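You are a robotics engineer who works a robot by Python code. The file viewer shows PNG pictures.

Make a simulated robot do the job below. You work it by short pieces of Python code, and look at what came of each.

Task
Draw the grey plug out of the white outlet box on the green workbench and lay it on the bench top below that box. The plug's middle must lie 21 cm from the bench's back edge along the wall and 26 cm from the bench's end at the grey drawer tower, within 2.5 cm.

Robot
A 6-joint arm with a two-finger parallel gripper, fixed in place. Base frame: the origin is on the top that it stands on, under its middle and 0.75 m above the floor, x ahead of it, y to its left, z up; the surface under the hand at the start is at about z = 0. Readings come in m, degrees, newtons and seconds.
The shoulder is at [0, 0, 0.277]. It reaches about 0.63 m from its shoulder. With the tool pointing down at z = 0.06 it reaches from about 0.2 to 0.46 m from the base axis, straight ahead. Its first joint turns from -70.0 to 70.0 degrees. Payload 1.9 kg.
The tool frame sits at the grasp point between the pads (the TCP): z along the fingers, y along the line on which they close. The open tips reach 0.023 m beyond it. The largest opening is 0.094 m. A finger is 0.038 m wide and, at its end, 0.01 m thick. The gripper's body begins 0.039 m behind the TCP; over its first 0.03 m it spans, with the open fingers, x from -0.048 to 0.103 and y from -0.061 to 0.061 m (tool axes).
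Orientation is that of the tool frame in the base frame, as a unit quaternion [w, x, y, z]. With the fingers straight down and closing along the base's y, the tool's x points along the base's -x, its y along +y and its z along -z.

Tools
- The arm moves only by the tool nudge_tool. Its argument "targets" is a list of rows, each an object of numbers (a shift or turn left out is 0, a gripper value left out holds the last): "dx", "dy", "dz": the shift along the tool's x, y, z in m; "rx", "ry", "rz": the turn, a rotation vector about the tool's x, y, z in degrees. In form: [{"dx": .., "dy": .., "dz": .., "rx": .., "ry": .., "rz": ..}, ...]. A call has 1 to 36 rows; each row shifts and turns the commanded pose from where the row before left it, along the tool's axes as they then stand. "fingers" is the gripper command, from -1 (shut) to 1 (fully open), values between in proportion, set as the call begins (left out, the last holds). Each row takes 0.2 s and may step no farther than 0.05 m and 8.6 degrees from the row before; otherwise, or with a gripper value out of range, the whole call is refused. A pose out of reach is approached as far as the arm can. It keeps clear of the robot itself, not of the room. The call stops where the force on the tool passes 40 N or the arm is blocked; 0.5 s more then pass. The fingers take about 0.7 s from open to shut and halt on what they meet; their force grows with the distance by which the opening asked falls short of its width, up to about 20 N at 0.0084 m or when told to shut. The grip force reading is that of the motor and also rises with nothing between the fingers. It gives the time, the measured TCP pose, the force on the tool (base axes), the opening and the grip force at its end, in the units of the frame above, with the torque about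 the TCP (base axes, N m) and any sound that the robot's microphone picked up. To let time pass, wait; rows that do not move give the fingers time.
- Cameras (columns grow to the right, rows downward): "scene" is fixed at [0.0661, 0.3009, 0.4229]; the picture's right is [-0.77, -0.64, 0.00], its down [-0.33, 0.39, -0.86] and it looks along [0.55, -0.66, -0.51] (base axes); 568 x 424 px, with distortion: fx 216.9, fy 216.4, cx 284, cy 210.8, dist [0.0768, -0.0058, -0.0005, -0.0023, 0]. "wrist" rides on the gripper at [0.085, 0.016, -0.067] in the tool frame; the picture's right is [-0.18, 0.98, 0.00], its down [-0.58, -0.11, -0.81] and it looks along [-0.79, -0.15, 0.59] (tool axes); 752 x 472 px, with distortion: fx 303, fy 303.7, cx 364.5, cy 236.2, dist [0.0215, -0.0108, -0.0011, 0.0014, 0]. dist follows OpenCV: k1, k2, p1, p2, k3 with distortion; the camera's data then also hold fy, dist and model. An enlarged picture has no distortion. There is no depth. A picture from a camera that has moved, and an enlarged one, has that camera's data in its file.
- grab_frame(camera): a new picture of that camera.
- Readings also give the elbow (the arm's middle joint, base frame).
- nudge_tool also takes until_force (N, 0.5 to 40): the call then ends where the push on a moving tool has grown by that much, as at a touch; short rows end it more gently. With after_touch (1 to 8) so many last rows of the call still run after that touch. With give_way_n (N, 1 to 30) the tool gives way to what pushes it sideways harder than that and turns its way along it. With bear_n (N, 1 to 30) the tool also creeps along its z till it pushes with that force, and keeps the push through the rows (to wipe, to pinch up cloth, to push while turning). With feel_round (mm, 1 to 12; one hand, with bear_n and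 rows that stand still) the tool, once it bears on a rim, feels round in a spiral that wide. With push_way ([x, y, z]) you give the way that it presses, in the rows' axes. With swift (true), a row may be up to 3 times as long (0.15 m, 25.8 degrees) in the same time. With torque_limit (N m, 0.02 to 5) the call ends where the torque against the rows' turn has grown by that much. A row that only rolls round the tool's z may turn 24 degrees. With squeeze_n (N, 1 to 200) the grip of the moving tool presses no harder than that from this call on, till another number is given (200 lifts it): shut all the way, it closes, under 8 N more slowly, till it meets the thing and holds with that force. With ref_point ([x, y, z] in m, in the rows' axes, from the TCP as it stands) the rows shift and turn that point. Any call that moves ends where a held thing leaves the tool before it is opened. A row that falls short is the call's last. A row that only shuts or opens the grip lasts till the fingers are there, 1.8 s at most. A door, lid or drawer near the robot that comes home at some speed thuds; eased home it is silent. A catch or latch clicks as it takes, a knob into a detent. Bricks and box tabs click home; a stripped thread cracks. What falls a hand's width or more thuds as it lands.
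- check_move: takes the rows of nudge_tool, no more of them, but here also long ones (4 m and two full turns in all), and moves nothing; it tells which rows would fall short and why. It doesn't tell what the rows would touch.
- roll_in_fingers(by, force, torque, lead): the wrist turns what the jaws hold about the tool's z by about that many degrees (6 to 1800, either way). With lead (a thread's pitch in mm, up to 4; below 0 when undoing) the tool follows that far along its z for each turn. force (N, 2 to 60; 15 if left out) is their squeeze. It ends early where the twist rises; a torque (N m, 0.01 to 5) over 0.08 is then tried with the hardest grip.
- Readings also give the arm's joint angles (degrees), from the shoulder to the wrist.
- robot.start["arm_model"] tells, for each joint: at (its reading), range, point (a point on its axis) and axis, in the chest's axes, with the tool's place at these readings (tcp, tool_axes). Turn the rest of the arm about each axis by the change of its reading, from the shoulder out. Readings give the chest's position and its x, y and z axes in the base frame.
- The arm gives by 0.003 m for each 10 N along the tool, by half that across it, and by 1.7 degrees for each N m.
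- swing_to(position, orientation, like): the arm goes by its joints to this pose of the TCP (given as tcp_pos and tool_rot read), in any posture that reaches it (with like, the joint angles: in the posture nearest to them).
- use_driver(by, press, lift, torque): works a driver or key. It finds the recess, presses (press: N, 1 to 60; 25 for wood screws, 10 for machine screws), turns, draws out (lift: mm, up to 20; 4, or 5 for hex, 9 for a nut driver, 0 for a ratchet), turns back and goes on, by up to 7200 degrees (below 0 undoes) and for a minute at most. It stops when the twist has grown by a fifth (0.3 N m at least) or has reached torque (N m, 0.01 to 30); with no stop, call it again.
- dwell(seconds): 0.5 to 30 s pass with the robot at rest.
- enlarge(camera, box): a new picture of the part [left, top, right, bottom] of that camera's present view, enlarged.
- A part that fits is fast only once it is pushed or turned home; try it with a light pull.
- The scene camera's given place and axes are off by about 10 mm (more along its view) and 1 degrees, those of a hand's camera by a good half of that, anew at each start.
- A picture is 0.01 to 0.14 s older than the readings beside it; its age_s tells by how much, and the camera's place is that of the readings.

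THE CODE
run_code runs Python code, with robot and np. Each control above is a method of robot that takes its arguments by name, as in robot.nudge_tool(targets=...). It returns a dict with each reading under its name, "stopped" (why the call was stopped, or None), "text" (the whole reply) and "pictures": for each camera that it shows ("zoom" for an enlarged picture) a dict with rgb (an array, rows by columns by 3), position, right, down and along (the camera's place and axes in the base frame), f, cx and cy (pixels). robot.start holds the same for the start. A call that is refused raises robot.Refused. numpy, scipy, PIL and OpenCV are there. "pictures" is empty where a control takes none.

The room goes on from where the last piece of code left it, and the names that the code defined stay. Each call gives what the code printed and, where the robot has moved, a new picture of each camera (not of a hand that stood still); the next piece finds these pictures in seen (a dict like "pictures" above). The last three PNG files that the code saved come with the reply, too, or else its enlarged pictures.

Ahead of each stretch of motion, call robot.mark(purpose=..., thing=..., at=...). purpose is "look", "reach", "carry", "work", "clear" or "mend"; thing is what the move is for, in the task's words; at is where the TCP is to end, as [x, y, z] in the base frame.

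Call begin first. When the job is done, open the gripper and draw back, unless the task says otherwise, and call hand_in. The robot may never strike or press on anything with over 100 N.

Request:
begin()

```text
The code runs in /workdir/runs/start0.
time: 0.0
tcp_pos: [0.3153, 0.0295, 0.2429]
tool_rot: [0.001, 0.0, 1.0, 0.0]
wrist_force: [-0.1, 0.7, -0.2]
ft_torque: [-0.01, 0.0, -0.02]
opening: 0.0942
gripper_force: 0.0
joint angles: [-5.3, 25.4, 0.0, 97.4, -18.3, 67.1, -13.1]
elbow: [0.134, 0.0141, 0.496]
chest position: [-0.0002, -0.0012, 0.2775]
chest axes: [[1.0, 0.0004, 0.0], [-0.0004, 1.0, 0.0], [0.0, 0.0, 1.0]]
at 0 s; pictures: scene, wrist
```

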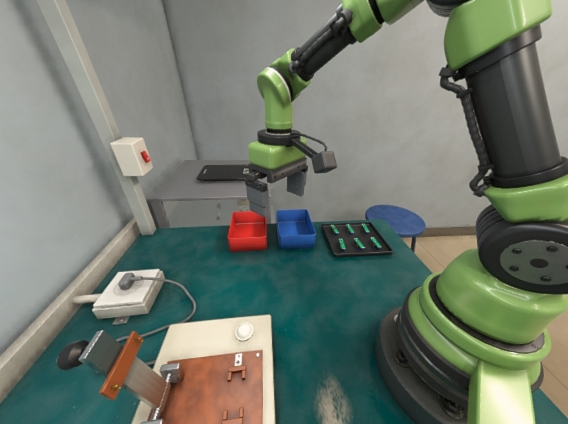

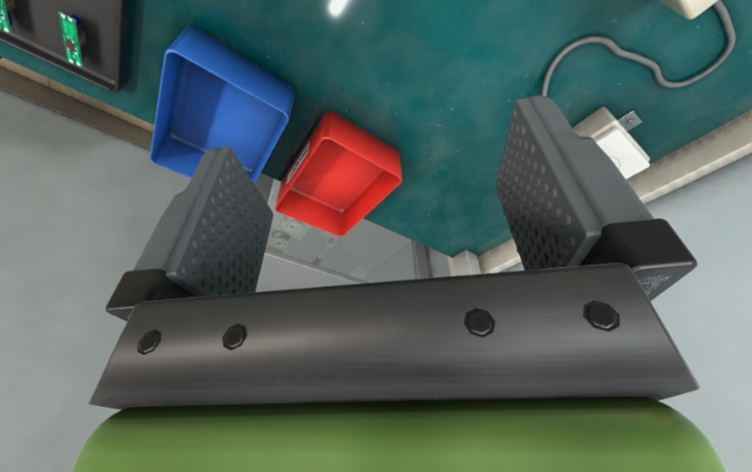

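```python
import numpy as np, cv2
from PIL import Image
print(robot.start.keys())
for k,v in robot.start['pictures'].items():
    print(k, {a:b for a,b in v.items() if a!='rgb'})
print(robot.start['arm_model'])
Image.fromarray(robot.start['pictures']['scene']['rgb']).resize((1704,1272),Image.LANCZOS).save('s0.png')
z1=robot.enlarge(camera='scene',box=[70,240,220,360])
print({a:b for a,b in z1['pictures']['zoom'].items() if a!='rgb'}, z1['pictures']['zoom']['rgb'].shape)
Image.fromarray(z1['pictures']['zoom']['rgb']).save('z1.png')
```

```text
dict_keys(['stopped', 'text', 'time', 'tcp_pos', 'tool_rot', 'wrist_force', 'ft_torque', 'opening', 'gripper_force', 'joint angles', 'elbow', 'chest position', 'chest axes', 'pictures', 'arm_model'])
scene {'position': array([0.0661, 0.3009, 0.4229]), 'right': array([-0.7668, -0.6419,  0.    ]), 'down': array([-0.3273,  0.391 , -0.8602]), 'along': array([ 0.5522, -0.6596, -0.5099]), 'f': 216.9, 'cx': 284.0, 'cy': 210.8, 'fy': 216.4, 'dist': array([ 0.0768, -0.0058, -0.0005, -0.0023,  0.    ]), 'model': 'radial', 'age_s': 0.021}
wrist {'position': array([0.2301, 0.0452, 0.31  ]), 'right': array([0.1837, 0.983 , 0.0015]), 'down': array([ 0.5813, -0.1099,  0.8063]), 'along': array([ 0.7927, -0.1471, -0.5915]), 'f': 303.0, 'cx': 364.5, 'cy': 236.2, 'fy': 303.7, 'dist': array([ 0.0215, -0.0108, -0.0011,  0.0014,  0.    ]), 'model': 'radial', 'age_s': 0.041}
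{'at': [-5.26, 25.35, 0.0, 97.39, -18.33, 67.08, -13.09], 'range': [[-68.0, 68.0], [-84.0, 118.0], [0.0, 0.0], [2.0, 147.0], [-164.0, 164.0], [-164.0, 164.0], [-172.0, 172.0]], 'point': [[0.0, 0.0, -0.107], [0.0, 0.0, 0.0], [0.0329, 0.003, 0.0699], [0.1317, 0.0121, 0.2224], [0.1991, 0.0183, 0.2078], [0.3144, 0.029, 0.1334], [0.3144, 0.029, 0.0734]], 'axis': [[0.0, 0.0, -1.0], [-0.0917, 0.9958, 0.0], [0.0, 0.0, 0.0], [-0.0917, 0.9958, 0.0], [0.8375, 0.0771, -0.5409], [0.1969, 0.8436, -0.4996], [0.0015, 0.0004, -1.0]], 'slides': [False, False, False, False, False, False, False], 'tcp': [0.3146, 0.029, -0.0336], 'tool_axes': [[-1.0, 0.0001, -0.0015], [0.0001, 1.0, 0.0004], [0.0015, 0.0004, -1.0]]}
{'position': array([0.0661, 0.3009, 0.4229]), 'right': array([-0.7668, -0.6419,  0.    ]), 'down': array([-0.3273,  0.391 , -0.8602]), 'along': array([ 0.5522, -0.6596, -0.5099]), 'f': 785.0, 'cx': 757.2, 'cy': -99.8, 'age_s': 0.021} (421, 568, 3)
at 0 s; pictures: s0.png, z1.png
```

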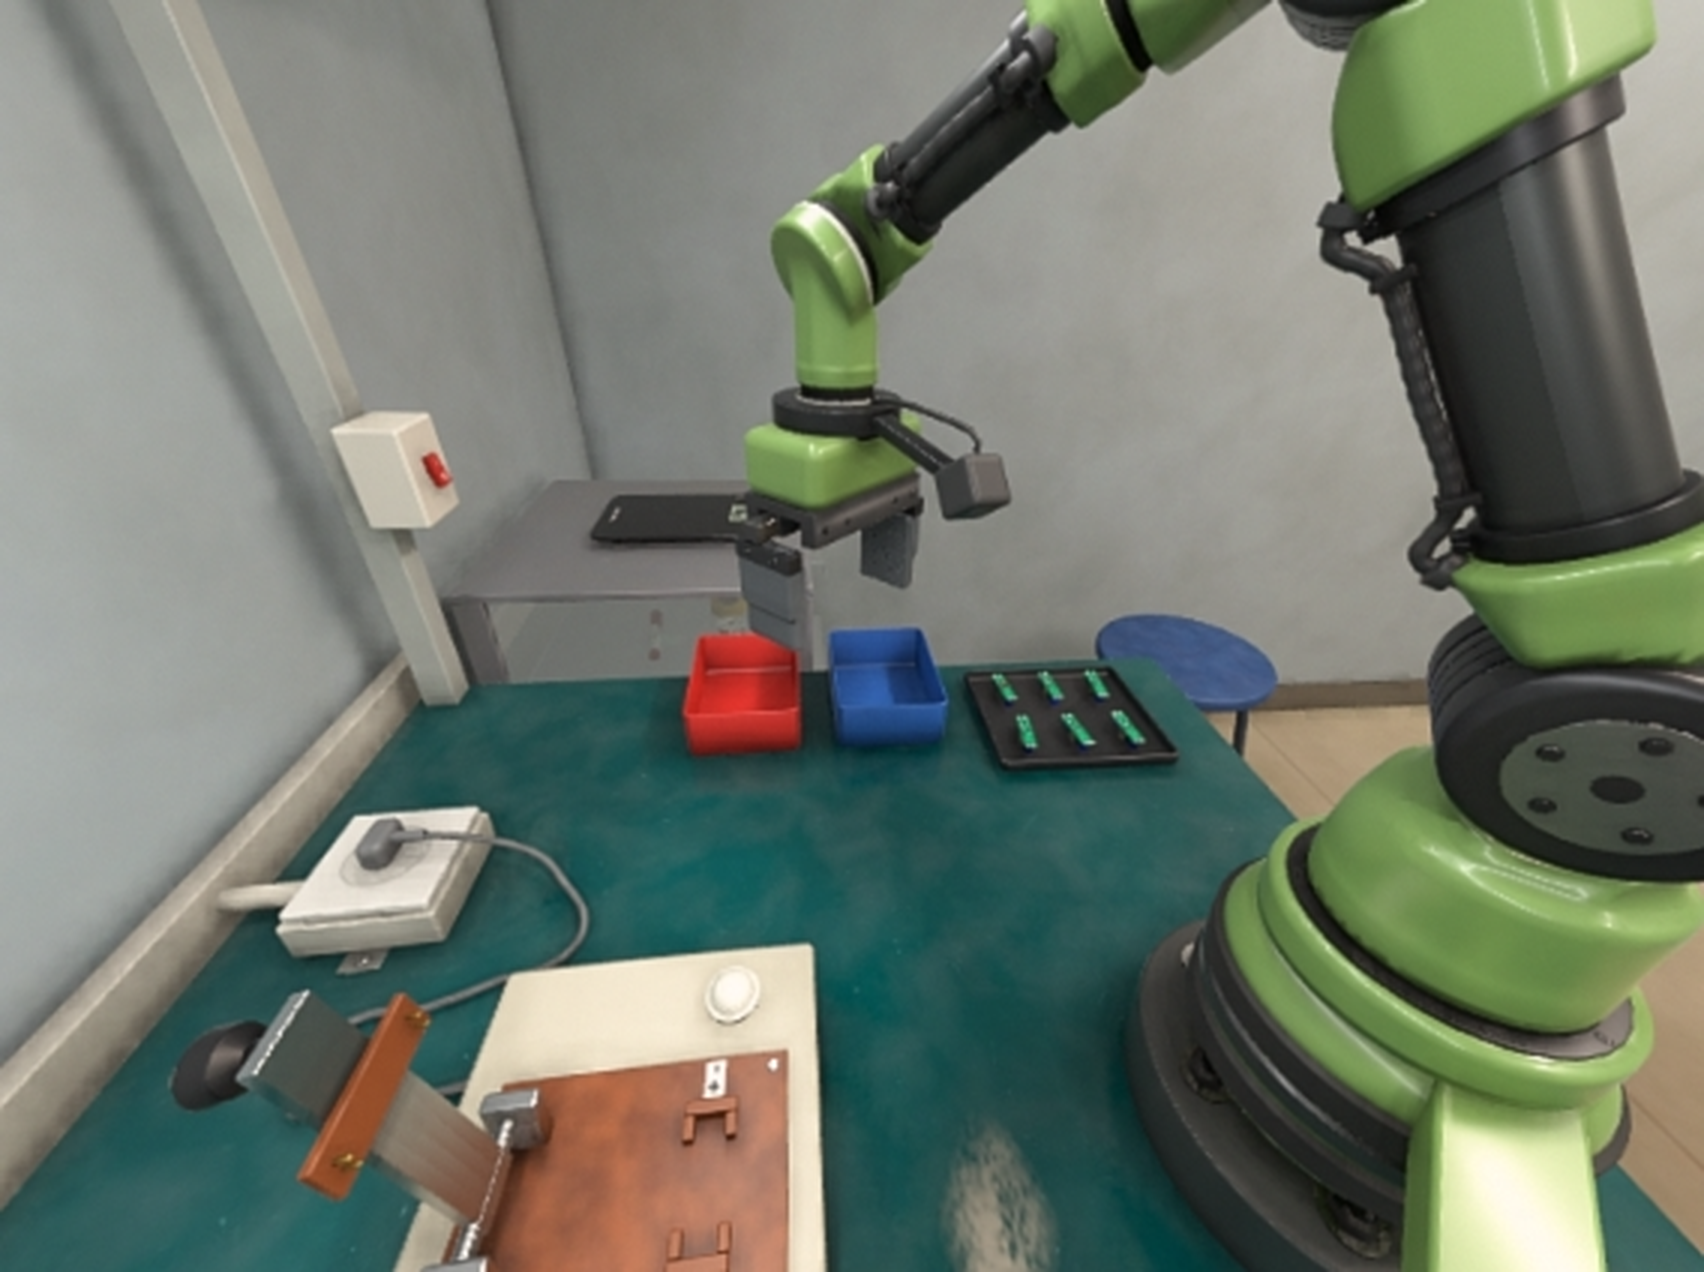

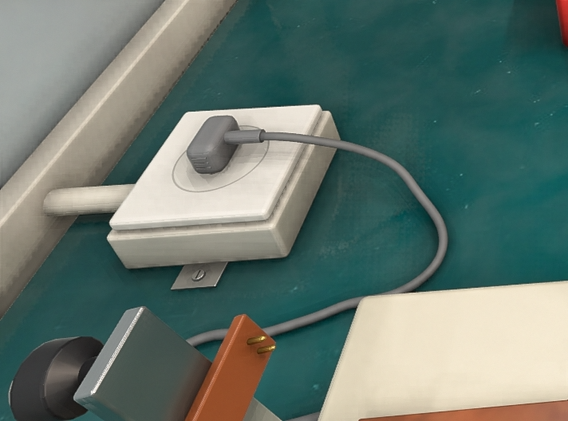

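```python
def ray(p,u,v):
    if 'dist' in p and p['dist'] is not None:
        K=np.array([[p['f'],0,p['cx']],[0,p.get('fy',p['f']),p['cy']],[0,0,1.]])
        x,y=cv2.undistortPointsIter(np.array([[[u,v]]],float),K,np.array(p['dist'],float),None,None,(3,100,1e-10))[0,0]
    else:
        x=(u-p['cx'])/p['f']; y=(v-p['cy'])/p.get('fy',p['f'])
    d=np.array(p['along'])+x*np.array(p['right'])+y*np.array(p['down'])
    return np.array(p['position']),d/np.linalg.norm(d)
def onz(p,u,v,z=0):
    o,d=ray(p,u,v); return o+d*(z-o[2])/d[2]
def proj(p,P):
    P=np.atleast_2d(P)-np.array(p['position'])
    c=np.stack([P@p['right'],P@p['down'],P@p['along']],1)
    K=np.array([[p['f'],0,p['cx']],[0,p.get('fy',p['f']),p['cy']],[0,0,1.]])
    d=np.array(p['dist'],float) if p.get('dist') is not None else np.zeros(5)
    return cv2.projectPoints(c.reshape(-1,1,3),np.zeros(3),np.zeros(3),K,d)[0].reshape(-1,2)
def tri(obs):
    A=np.zeros((3,3));b=np.zeros(3)
    for p,u,v in obs:
        o,d=ray(p,u,v);M=np.eye(3)-np.outer(d,d);A+=M;b+=M@o
    X=np.linalg.solve(A,b)
    return X,[float(np.linalg.norm(np.cross(X-ray(*ob)[0],ray(*ob)[1]))) for ob in obs]
def zoom(cam,box,name,scale=2):
    z=robot.enlarge(camera=cam,box=box)['pictures']['zoom']
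    im=Image.fromarray(z['rgb']); im=im.resize((im.width*scale,im.height*scale),Image.LANCZOS); im.save(name)
    q=dict(z); q['f']=z['f']*scale; q['cx']=(z['cx']+.5)*scale-.5; q['cy']=(z['cy']+.5)*scale-.5; q['rgb']=np.array(im)
    return q
np.set_printoptions(precision=4,suppress=True)
S0=robot.start['pictures']['scene'];W0=robot.start['pictures']['wrist']
za=zoom('scene',[88,255,172,330],'za.png')
zb=zoom('scene',[100,180,260,300],'zb.png')
zc=zoom('scene',[0,230,200,400],'zc.png')
```

```text
at 0 s; pictures: za.png, zb.png, zc.png
```

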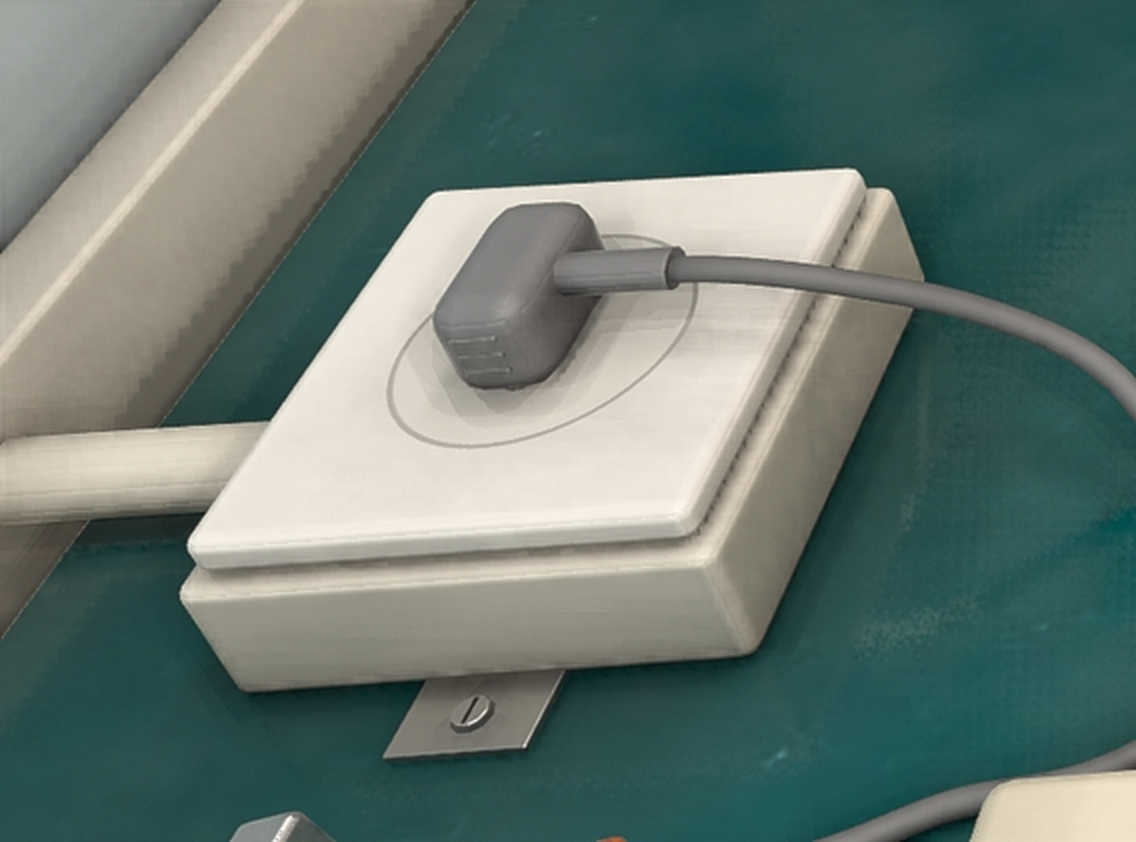

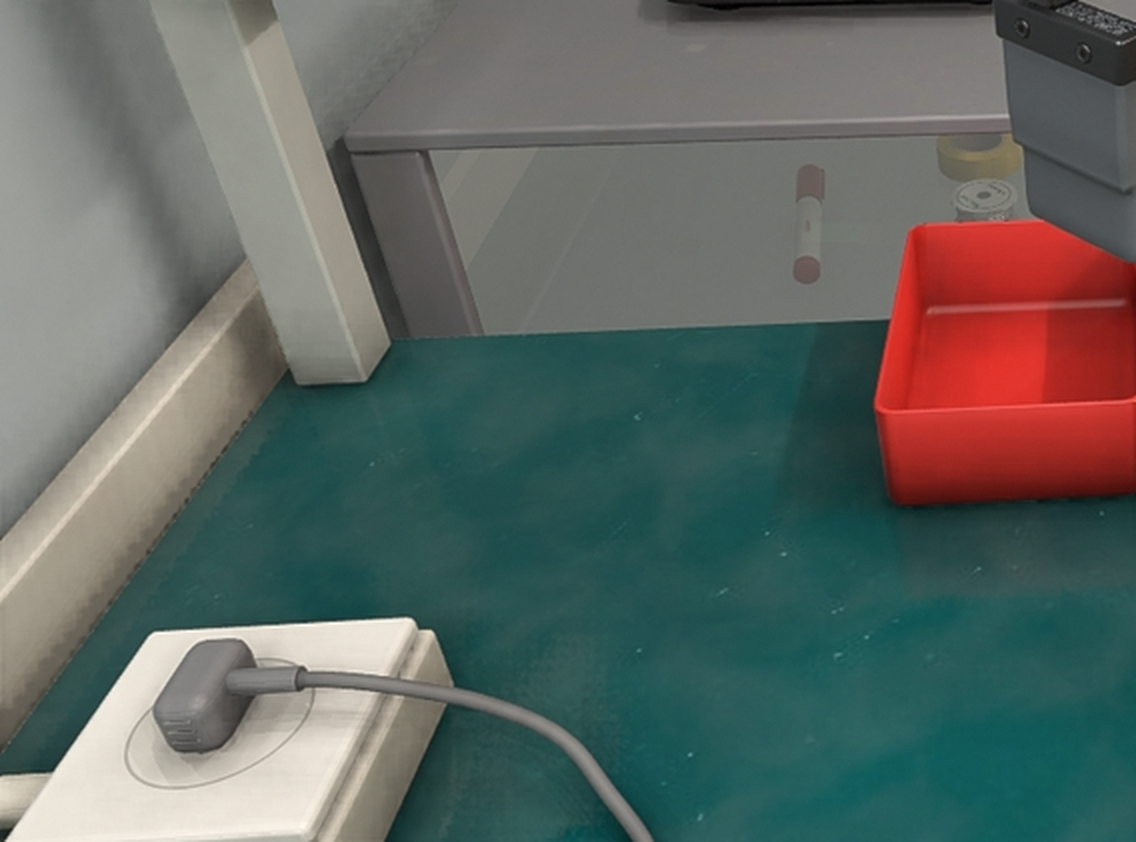

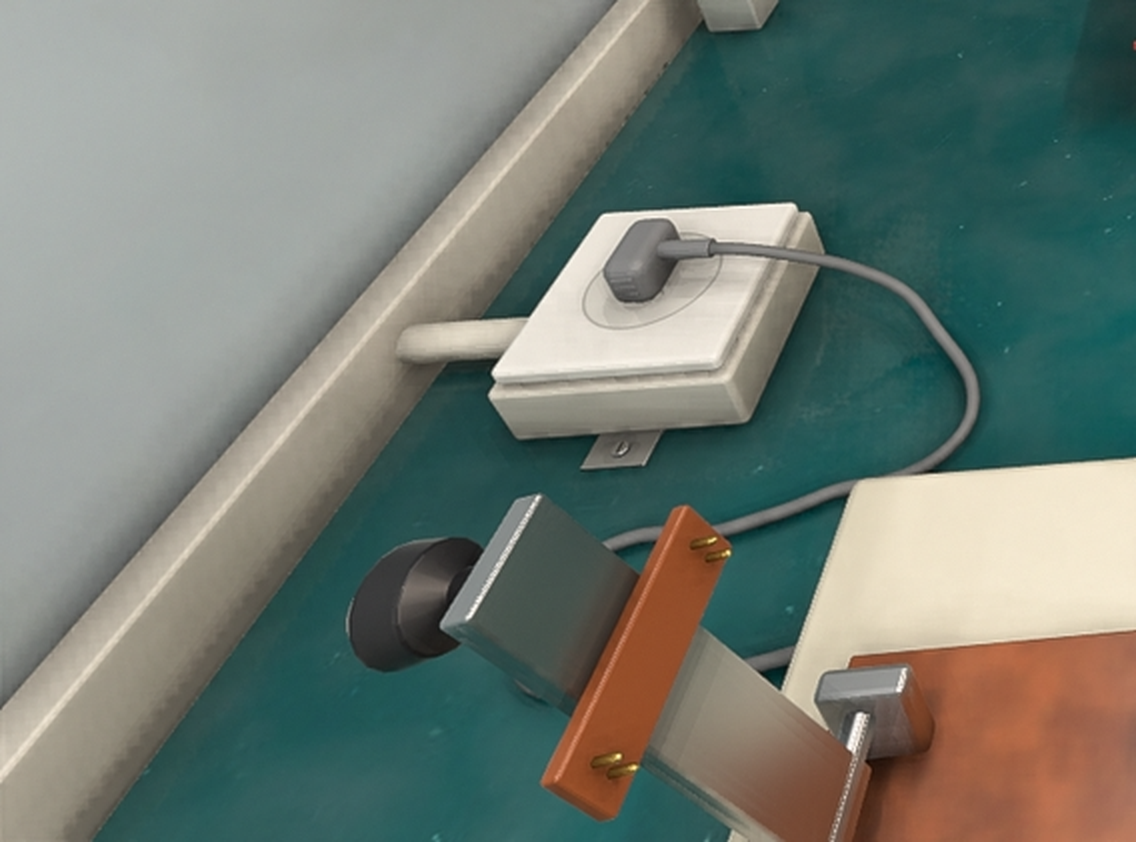

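```python
print('back strip foot')
for p,u,v in [(zb,288,370),(zb,150,550),(zb,5,745),(zc,700,22),(zc,490,305),(zc,440,372),(zc,95,838),(za,472,5),(za,162,422),(za,3,636)]:
    print(onz(p,u,v))
print('end edge')
for p,u,v in [(zb,395,339),(zb,600,331),(zb,885,320),(S0,272,224),(S0,318,221.5),(S0,383,219.5)]:
    print(onz(p,u,v))
print('front edge')
for p,u,v in [(S0,386,221),(S0,410,250),(S0,430,272)]:
    print(onz(p,u,v))
print('box foot')
for p,u,v in [(za,243,692),(za,755,656),(za,925,280),(za,385,758),(za,527,748),(za,472,715)]:
    print(onz(p,u,v))
for z in (0.025,0.03,0.035):
  print('box top',z)
  for p,u,v in [(za,190,545),(za,695,520),(za,860,172),(za,435,192),(za,542,340)]:
    print(onz(p,u,v,z))
wa=zoom('wrist',[520,0,752,260],'wa.png')
wb=zoom('wrist',[240,130,560,330],'wb.png')
```

```text
back strip foot
[0.7842 0.1512 0.    ]
[0.6987 0.2358 0.    ]
[0.629  0.3026 0.    ]
[0.7836 0.153  0.    ]
[0.6249 0.3053 0.    ]
[0.599  0.3303 0.    ]
[0.4782 0.4457 0.    ]
[0.7114 0.222  0.    ]
[0.6196 0.3102 0.    ]
[0.584  0.3445 0.    ]
end edge
[0.7715 0.1081 0.    ]
[0.7027 0.0419 0.    ]
[ 0.6052 -0.0519  0.    ]
[ 0.4982 -0.1505  0.    ]
[ 0.3845 -0.2663  0.    ]
[ 0.2165 -0.4246  0.    ]
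front edge
[ 0.2053 -0.4214  0.    ]
[ 0.1034 -0.309   0.    ]
[ 0.0448 -0.2501  0.    ]
box foot
[0.5357 0.3192 0.    ]
[0.4708 0.2552 0.    ]
[0.5369 0.1916 0.    ]
[0.5008 0.307  0.    ]
[0.4833 0.2898 0.    ]
[0.4981 0.2937 0.    ]
box top 0.025
[0.5501 0.3148 0.025 ]
[0.4845 0.2529 0.025 ]
[0.5498 0.1928 0.025 ]
[0.6137 0.2538 0.025 ]
[0.5524 0.2547 0.025 ]
box top 0.03
[0.544  0.3146 0.03  ]
[0.4792 0.2535 0.03  ]
[0.5437 0.1941 0.03  ]
[0.6068 0.2544 0.03  ]
[0.5463 0.2553 0.03  ]
box top 0.035
[0.5379 0.3144 0.035 ]
[0.474  0.2541 0.035 ]
[0.5376 0.1955 0.035 ]
[0.5999 0.255  0.035 ]
[0.5402 0.2559 0.035 ]
at 0 s; pictures: wa.png, wb.png
```

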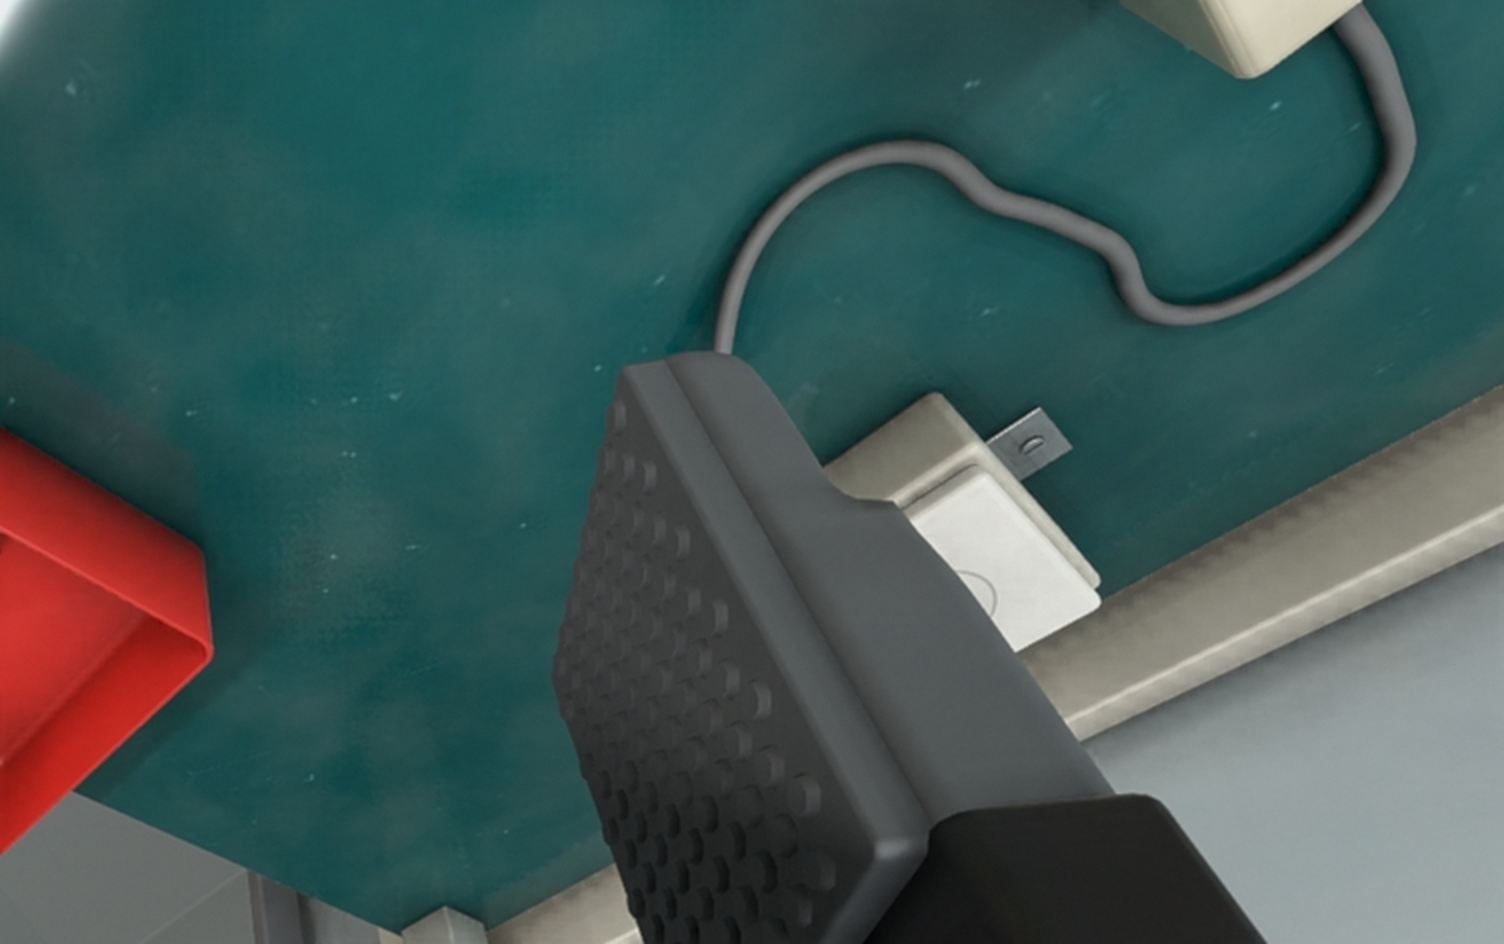

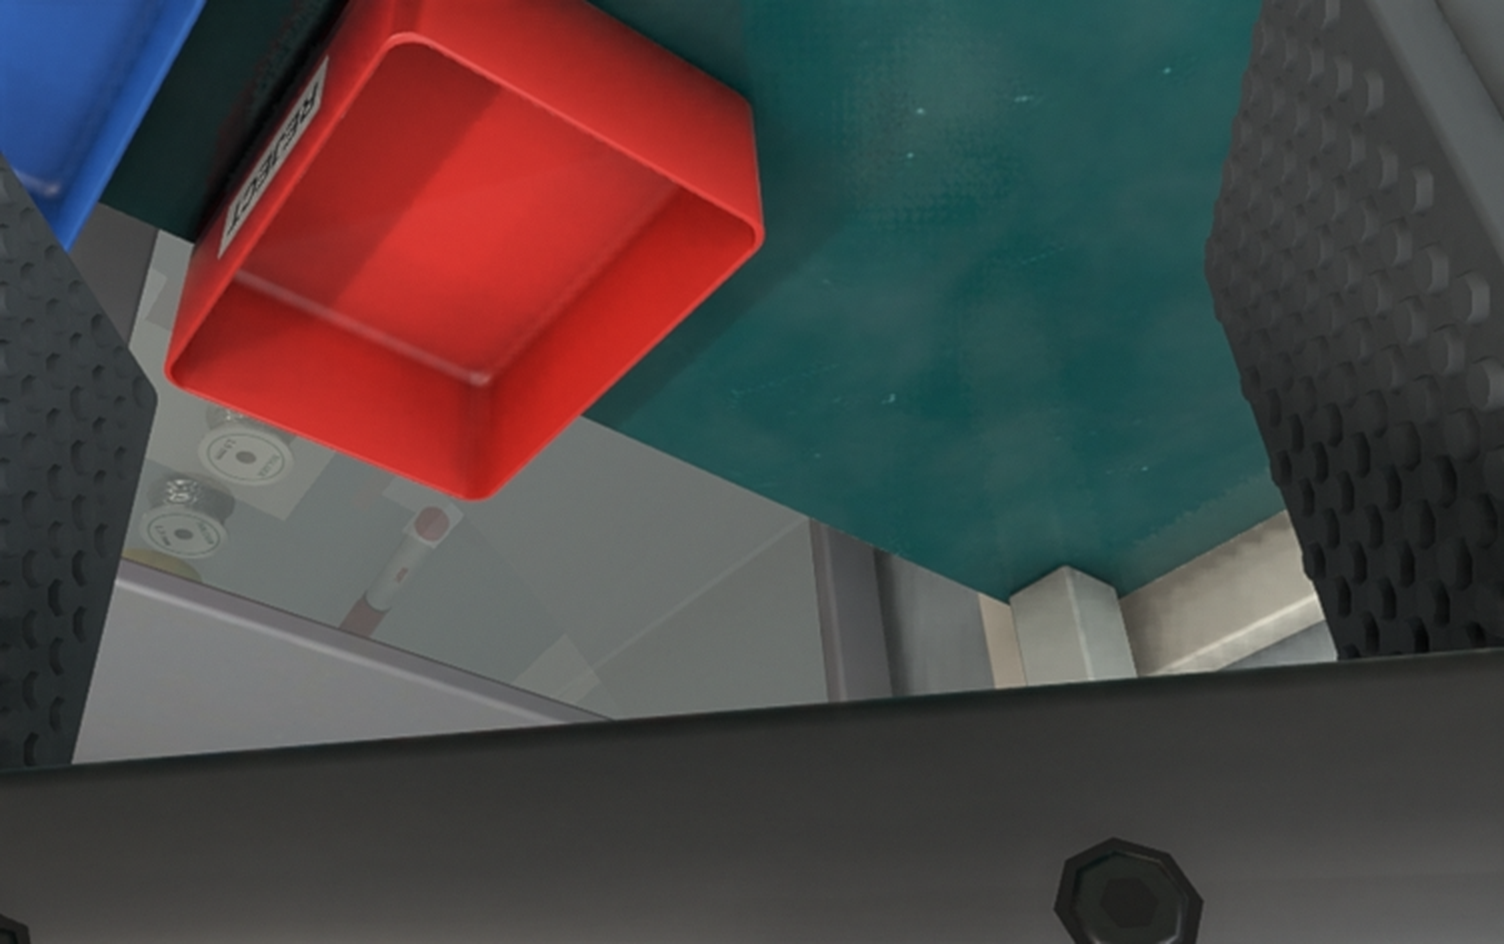

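```python
print('back strip foot')
for p,u,v in [(wa,1500,388),(wa,1300,490),(wa,1105,590),(wa,615,866),(wa,490,930),(wb,1122,597),(wb,1283,512)]:
    print(onz(p,u,v))
print('end edge')
for p,u,v in [(wb,100,202),(wb,192,243),(wb,585,417),(wb,810,518),(wb,1008,602),(wa,75,792),(wa,400,933)]:
    print(onz(p,u,v))
print('box foot')
for p,u,v in [(wa,937,393),(wa,1040,407),(wa,1073,447),(wa,1031,445)]:
    print(onz(p,u,v))
print('post', onz(wb,1066,567), onz(zb,366,382), onz(wb,1010,598),onz(zb,391,343), onz(wb,1117,590),onz(zb,297,385))
print(tri([(wa,937,393),(za,755,656)]))
print(tri([(wa,1040,407),(za,527,748)]))
print(tri([(wa,1073,447),(za,385,758)]))
print(tri([(wa,980,470),(za,690,520)]))
print(tri([(wa,1100,602),(za,190,545)]))
print(tri([(wb,1066,567),(zb,366,382)]))
print('cable')
for u,v in [(722,350),(760,235),(900,152),(1000,200),(1110,250),(1170,315),(1300,270),(1400,150),(1350,20)]:
    print(onz(wa,u,v,0.003))
print('fixture corner', onz(wa,1245,75,0.03), onz(zc,858,481,0.03), tri([(wa,1245,72),(zc,858,483)]))
```

```text
back strip foot
[0.4907 0.4334 0.    ]
[0.5206 0.399  0.    ]
[0.5556 0.3592 0.    ]
[0.7017 0.2208 0.    ]
[0.7501 0.168  0.    ]
[0.7501 0.1673 0.    ]
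[0.7004 0.2194 0.    ]
end edge
[ 0.4786 -0.1421  0.    ]
[ 0.4984 -0.1227  0.    ]
[ 0.5983 -0.0242  0.    ]
[0.6717 0.0471 0.    ]
[0.7454 0.1223 0.    ]
[ 0.5986 -0.0244  0.    ]
[0.7443 0.1219 0.    ]
box foot
[0.461 0.267 0.   ]
[0.4719 0.3    0.    ]
[0.4892 0.3173 0.    ]
[0.4859 0.3039 0.    ]
post [0.7234 0.1434 0.    ] [0.747  0.1321 0.    ] [0.7425 0.123  0.    ] [0.7696 0.1108 0.    ] [0.7443 0.1648 0.    ] [0.7688 0.1533 0.    ]
(array([0.4516, 0.2568, 0.0166]), [0.0024150553999569445, 0.0024150553999569033])
(array([0.4638, 0.2897, 0.0154]), [0.003110035604075695, 0.003110035604075525])
(array([0.4803, 0.3062, 0.0155]), [0.0032038758644711307, 0.0032038758644711636])
(array([0.4561, 0.256 , 0.0483]), [0.003187698838839904, 0.003187698838839845])
(array([0.5141, 0.3135, 0.0496]), [0.0038786661940967064, 0.003878666194096773])
(array([0.7104, 0.1402, 0.0154]), [0.006178633999218712, 0.006178633999218671])
cable
[0.4326 0.1978 0.003 ]
[0.4003 0.1988 0.003 ]
[0.3853 0.2274 0.003 ]
[0.4025 0.2576 0.003 ]
[0.4219 0.2927 0.003 ]
[0.4449 0.3193 0.003 ]
[0.4374 0.3468 0.003 ]
[0.4081 0.351  0.003 ]
[0.3743 0.3187 0.003 ]
fixture corner [0.369  0.2794 0.03  ] [0.3869 0.2429 0.03  ] (array([0.3518, 0.2485, 0.0686]), [0.0023752945518097815, 0.0023752945518098175])
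at 0 s; pictures: none, as the robot has not moved
```

```python
zg=zoom('scene',[235,135,345,225],'zg.png')
zbase=zoom('scene',[360,270,560,424],'zbase.png')
Image.fromarray(W0['rgb']).resize((1504,944),Image.LANCZOS).save('w0.png')
from scipy.spatial.transform import Rotation as Rot
def q2R(q): return Rot.from_quat([q[1],q[2],q[3],q[0]]).as_matrix()
def R2q(R):
    q=Rot.from_matrix(R).as_quat(); return np.array([q[3],q[0],q[1],q[2]])
T0=np.array(robot.start['tcp_pos']);R0=q2R(robot.start['tool_rot'])
for sy in (1,-1):
  for sx in (1,-1):
    for t in (0,0.01):
      P=T0+R0@np.array([sx*0.019,sy*(0.0471+t),0.023])
      print(sx,sy,t,P,proj(zg,P),proj(W0,P)*2+.5)
```

```text
1 1 0 [0.2963 0.0766 0.2199] [[336.1306 771.6518]] [[988.6256 245.1669]]
1 1 0.01 [0.2963 0.0866 0.2199] [[297.7636 794.233 ]] [[1053.3153  234.5583]]
-1 1 0 [0.3343 0.0766 0.2199] [[196.3578 704.4454]] [[960.9005 400.9059]]
-1 1 0.01 [0.3343 0.0866 0.2199] [[157.6896 724.695 ]] [[1010.0767  394.7672]]
1 -1 0 [ 0.2963 -0.0176  0.2199] [[641.1885 592.1075]] [[466.9529 328.2413]]
1 -1 0.01 [ 0.2963 -0.0276  0.2199] [[668.5971 575.9759]] [[418.7599 335.6582]]
-1 -1 0 [ 0.3343 -0.0176  0.2199] [[506.3871 542.0905]] [[551.0346 451.4049]]
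-1 -1 0.01 [ 0.3343 -0.0276  0.2199] [[534.4686 527.385 ]] [[512.059  456.1402]]
at 0 s; pictures: zg.png, zbase.png, w0.png
```

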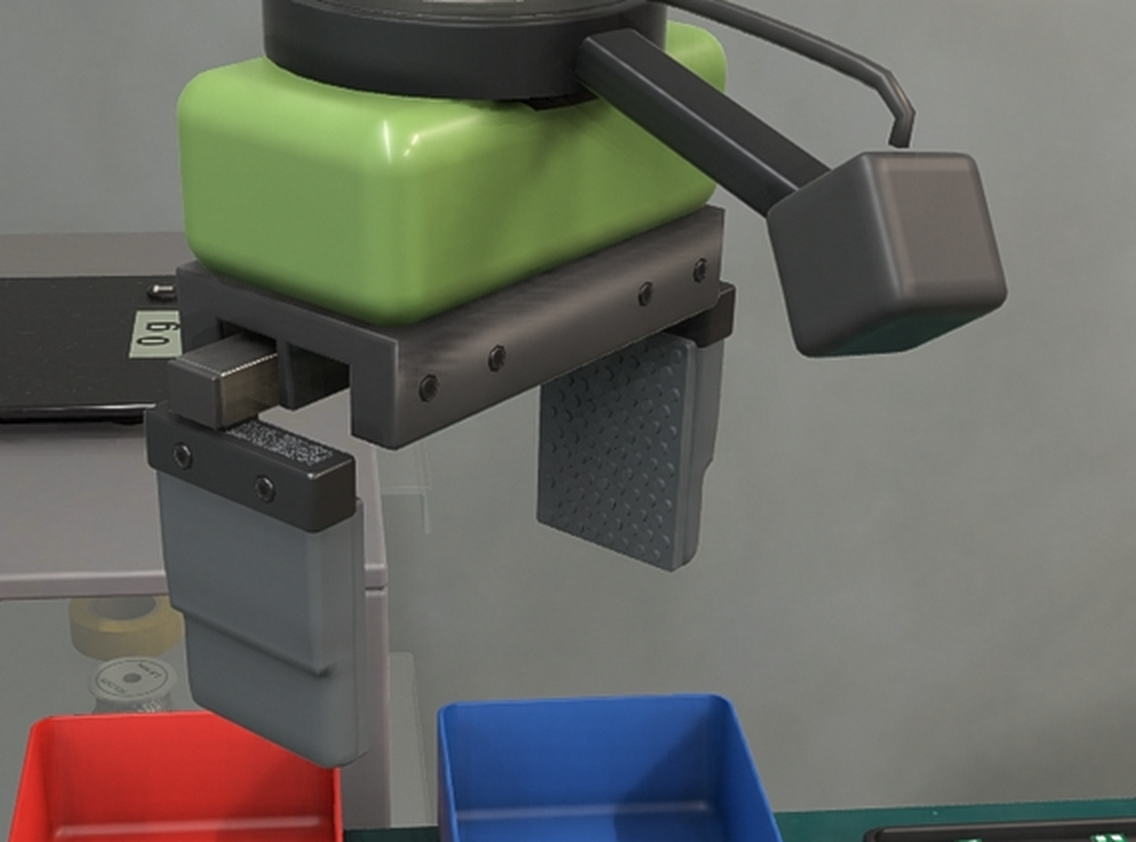

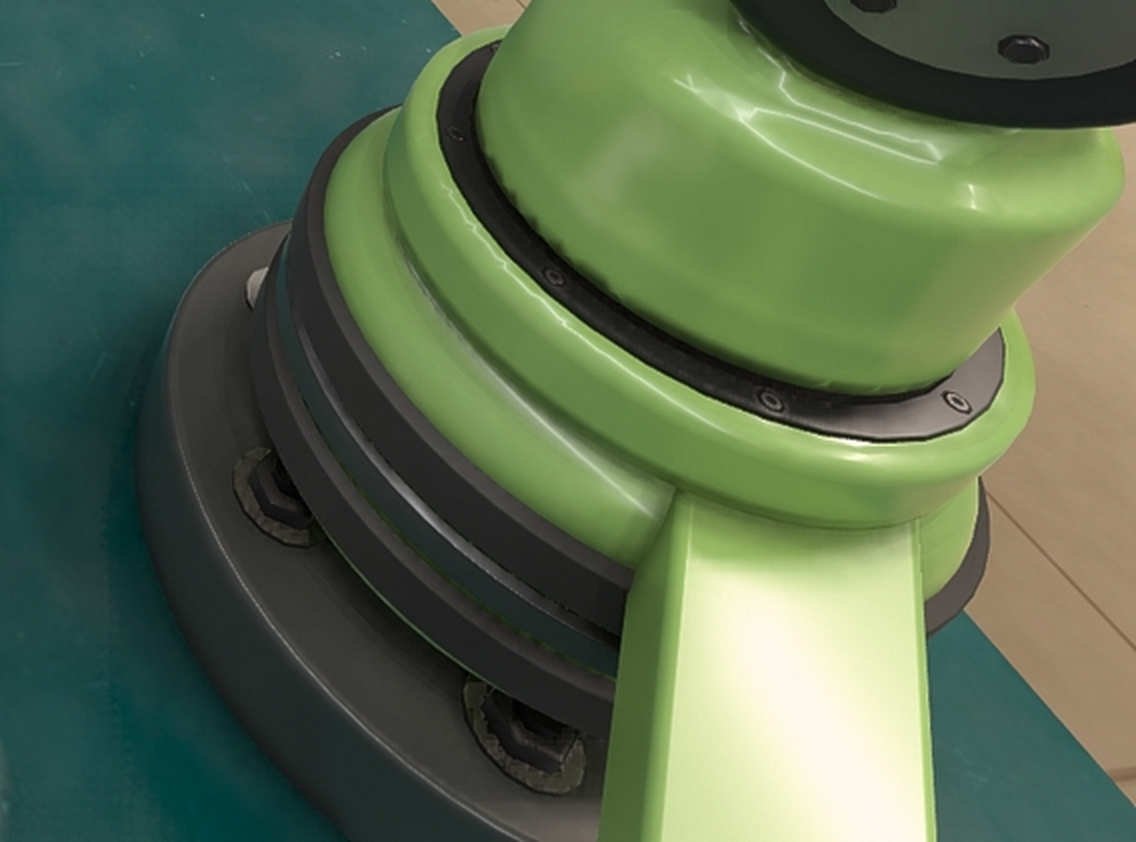

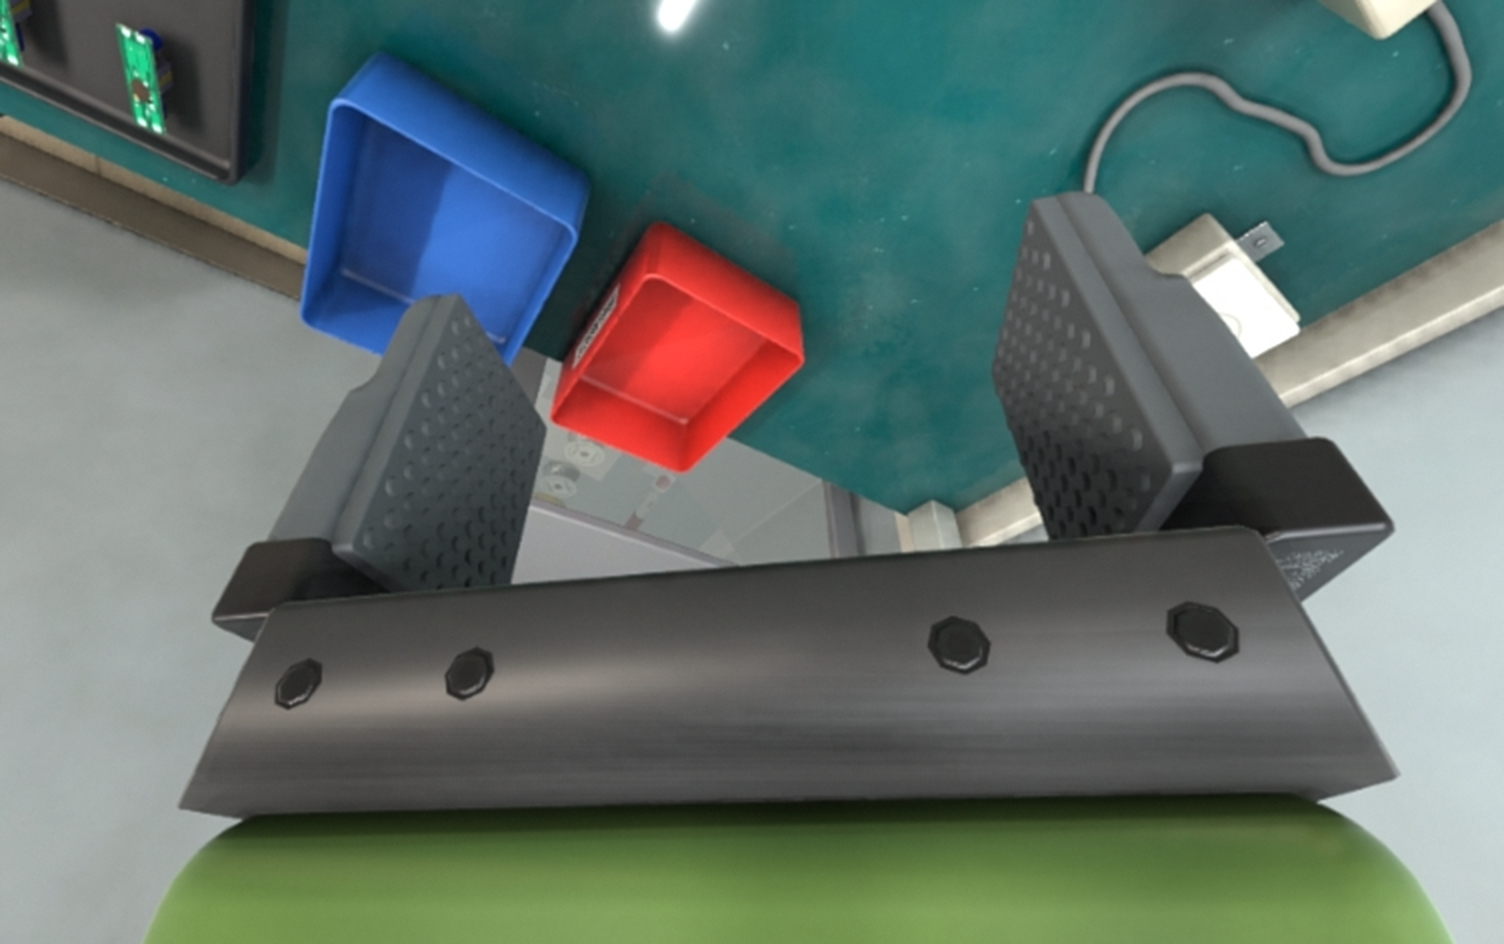

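```python
zbin=zoom('scene',[220,195,325,265],'zbin.png')
ztray=zoom('scene',[310,200,410,270],'ztray.png')
wl=zoom('wrist',[0,0,320,240],'wl.png')
```

```text
at 0 s; pictures: zbin.png, ztray.png, wl.png
```

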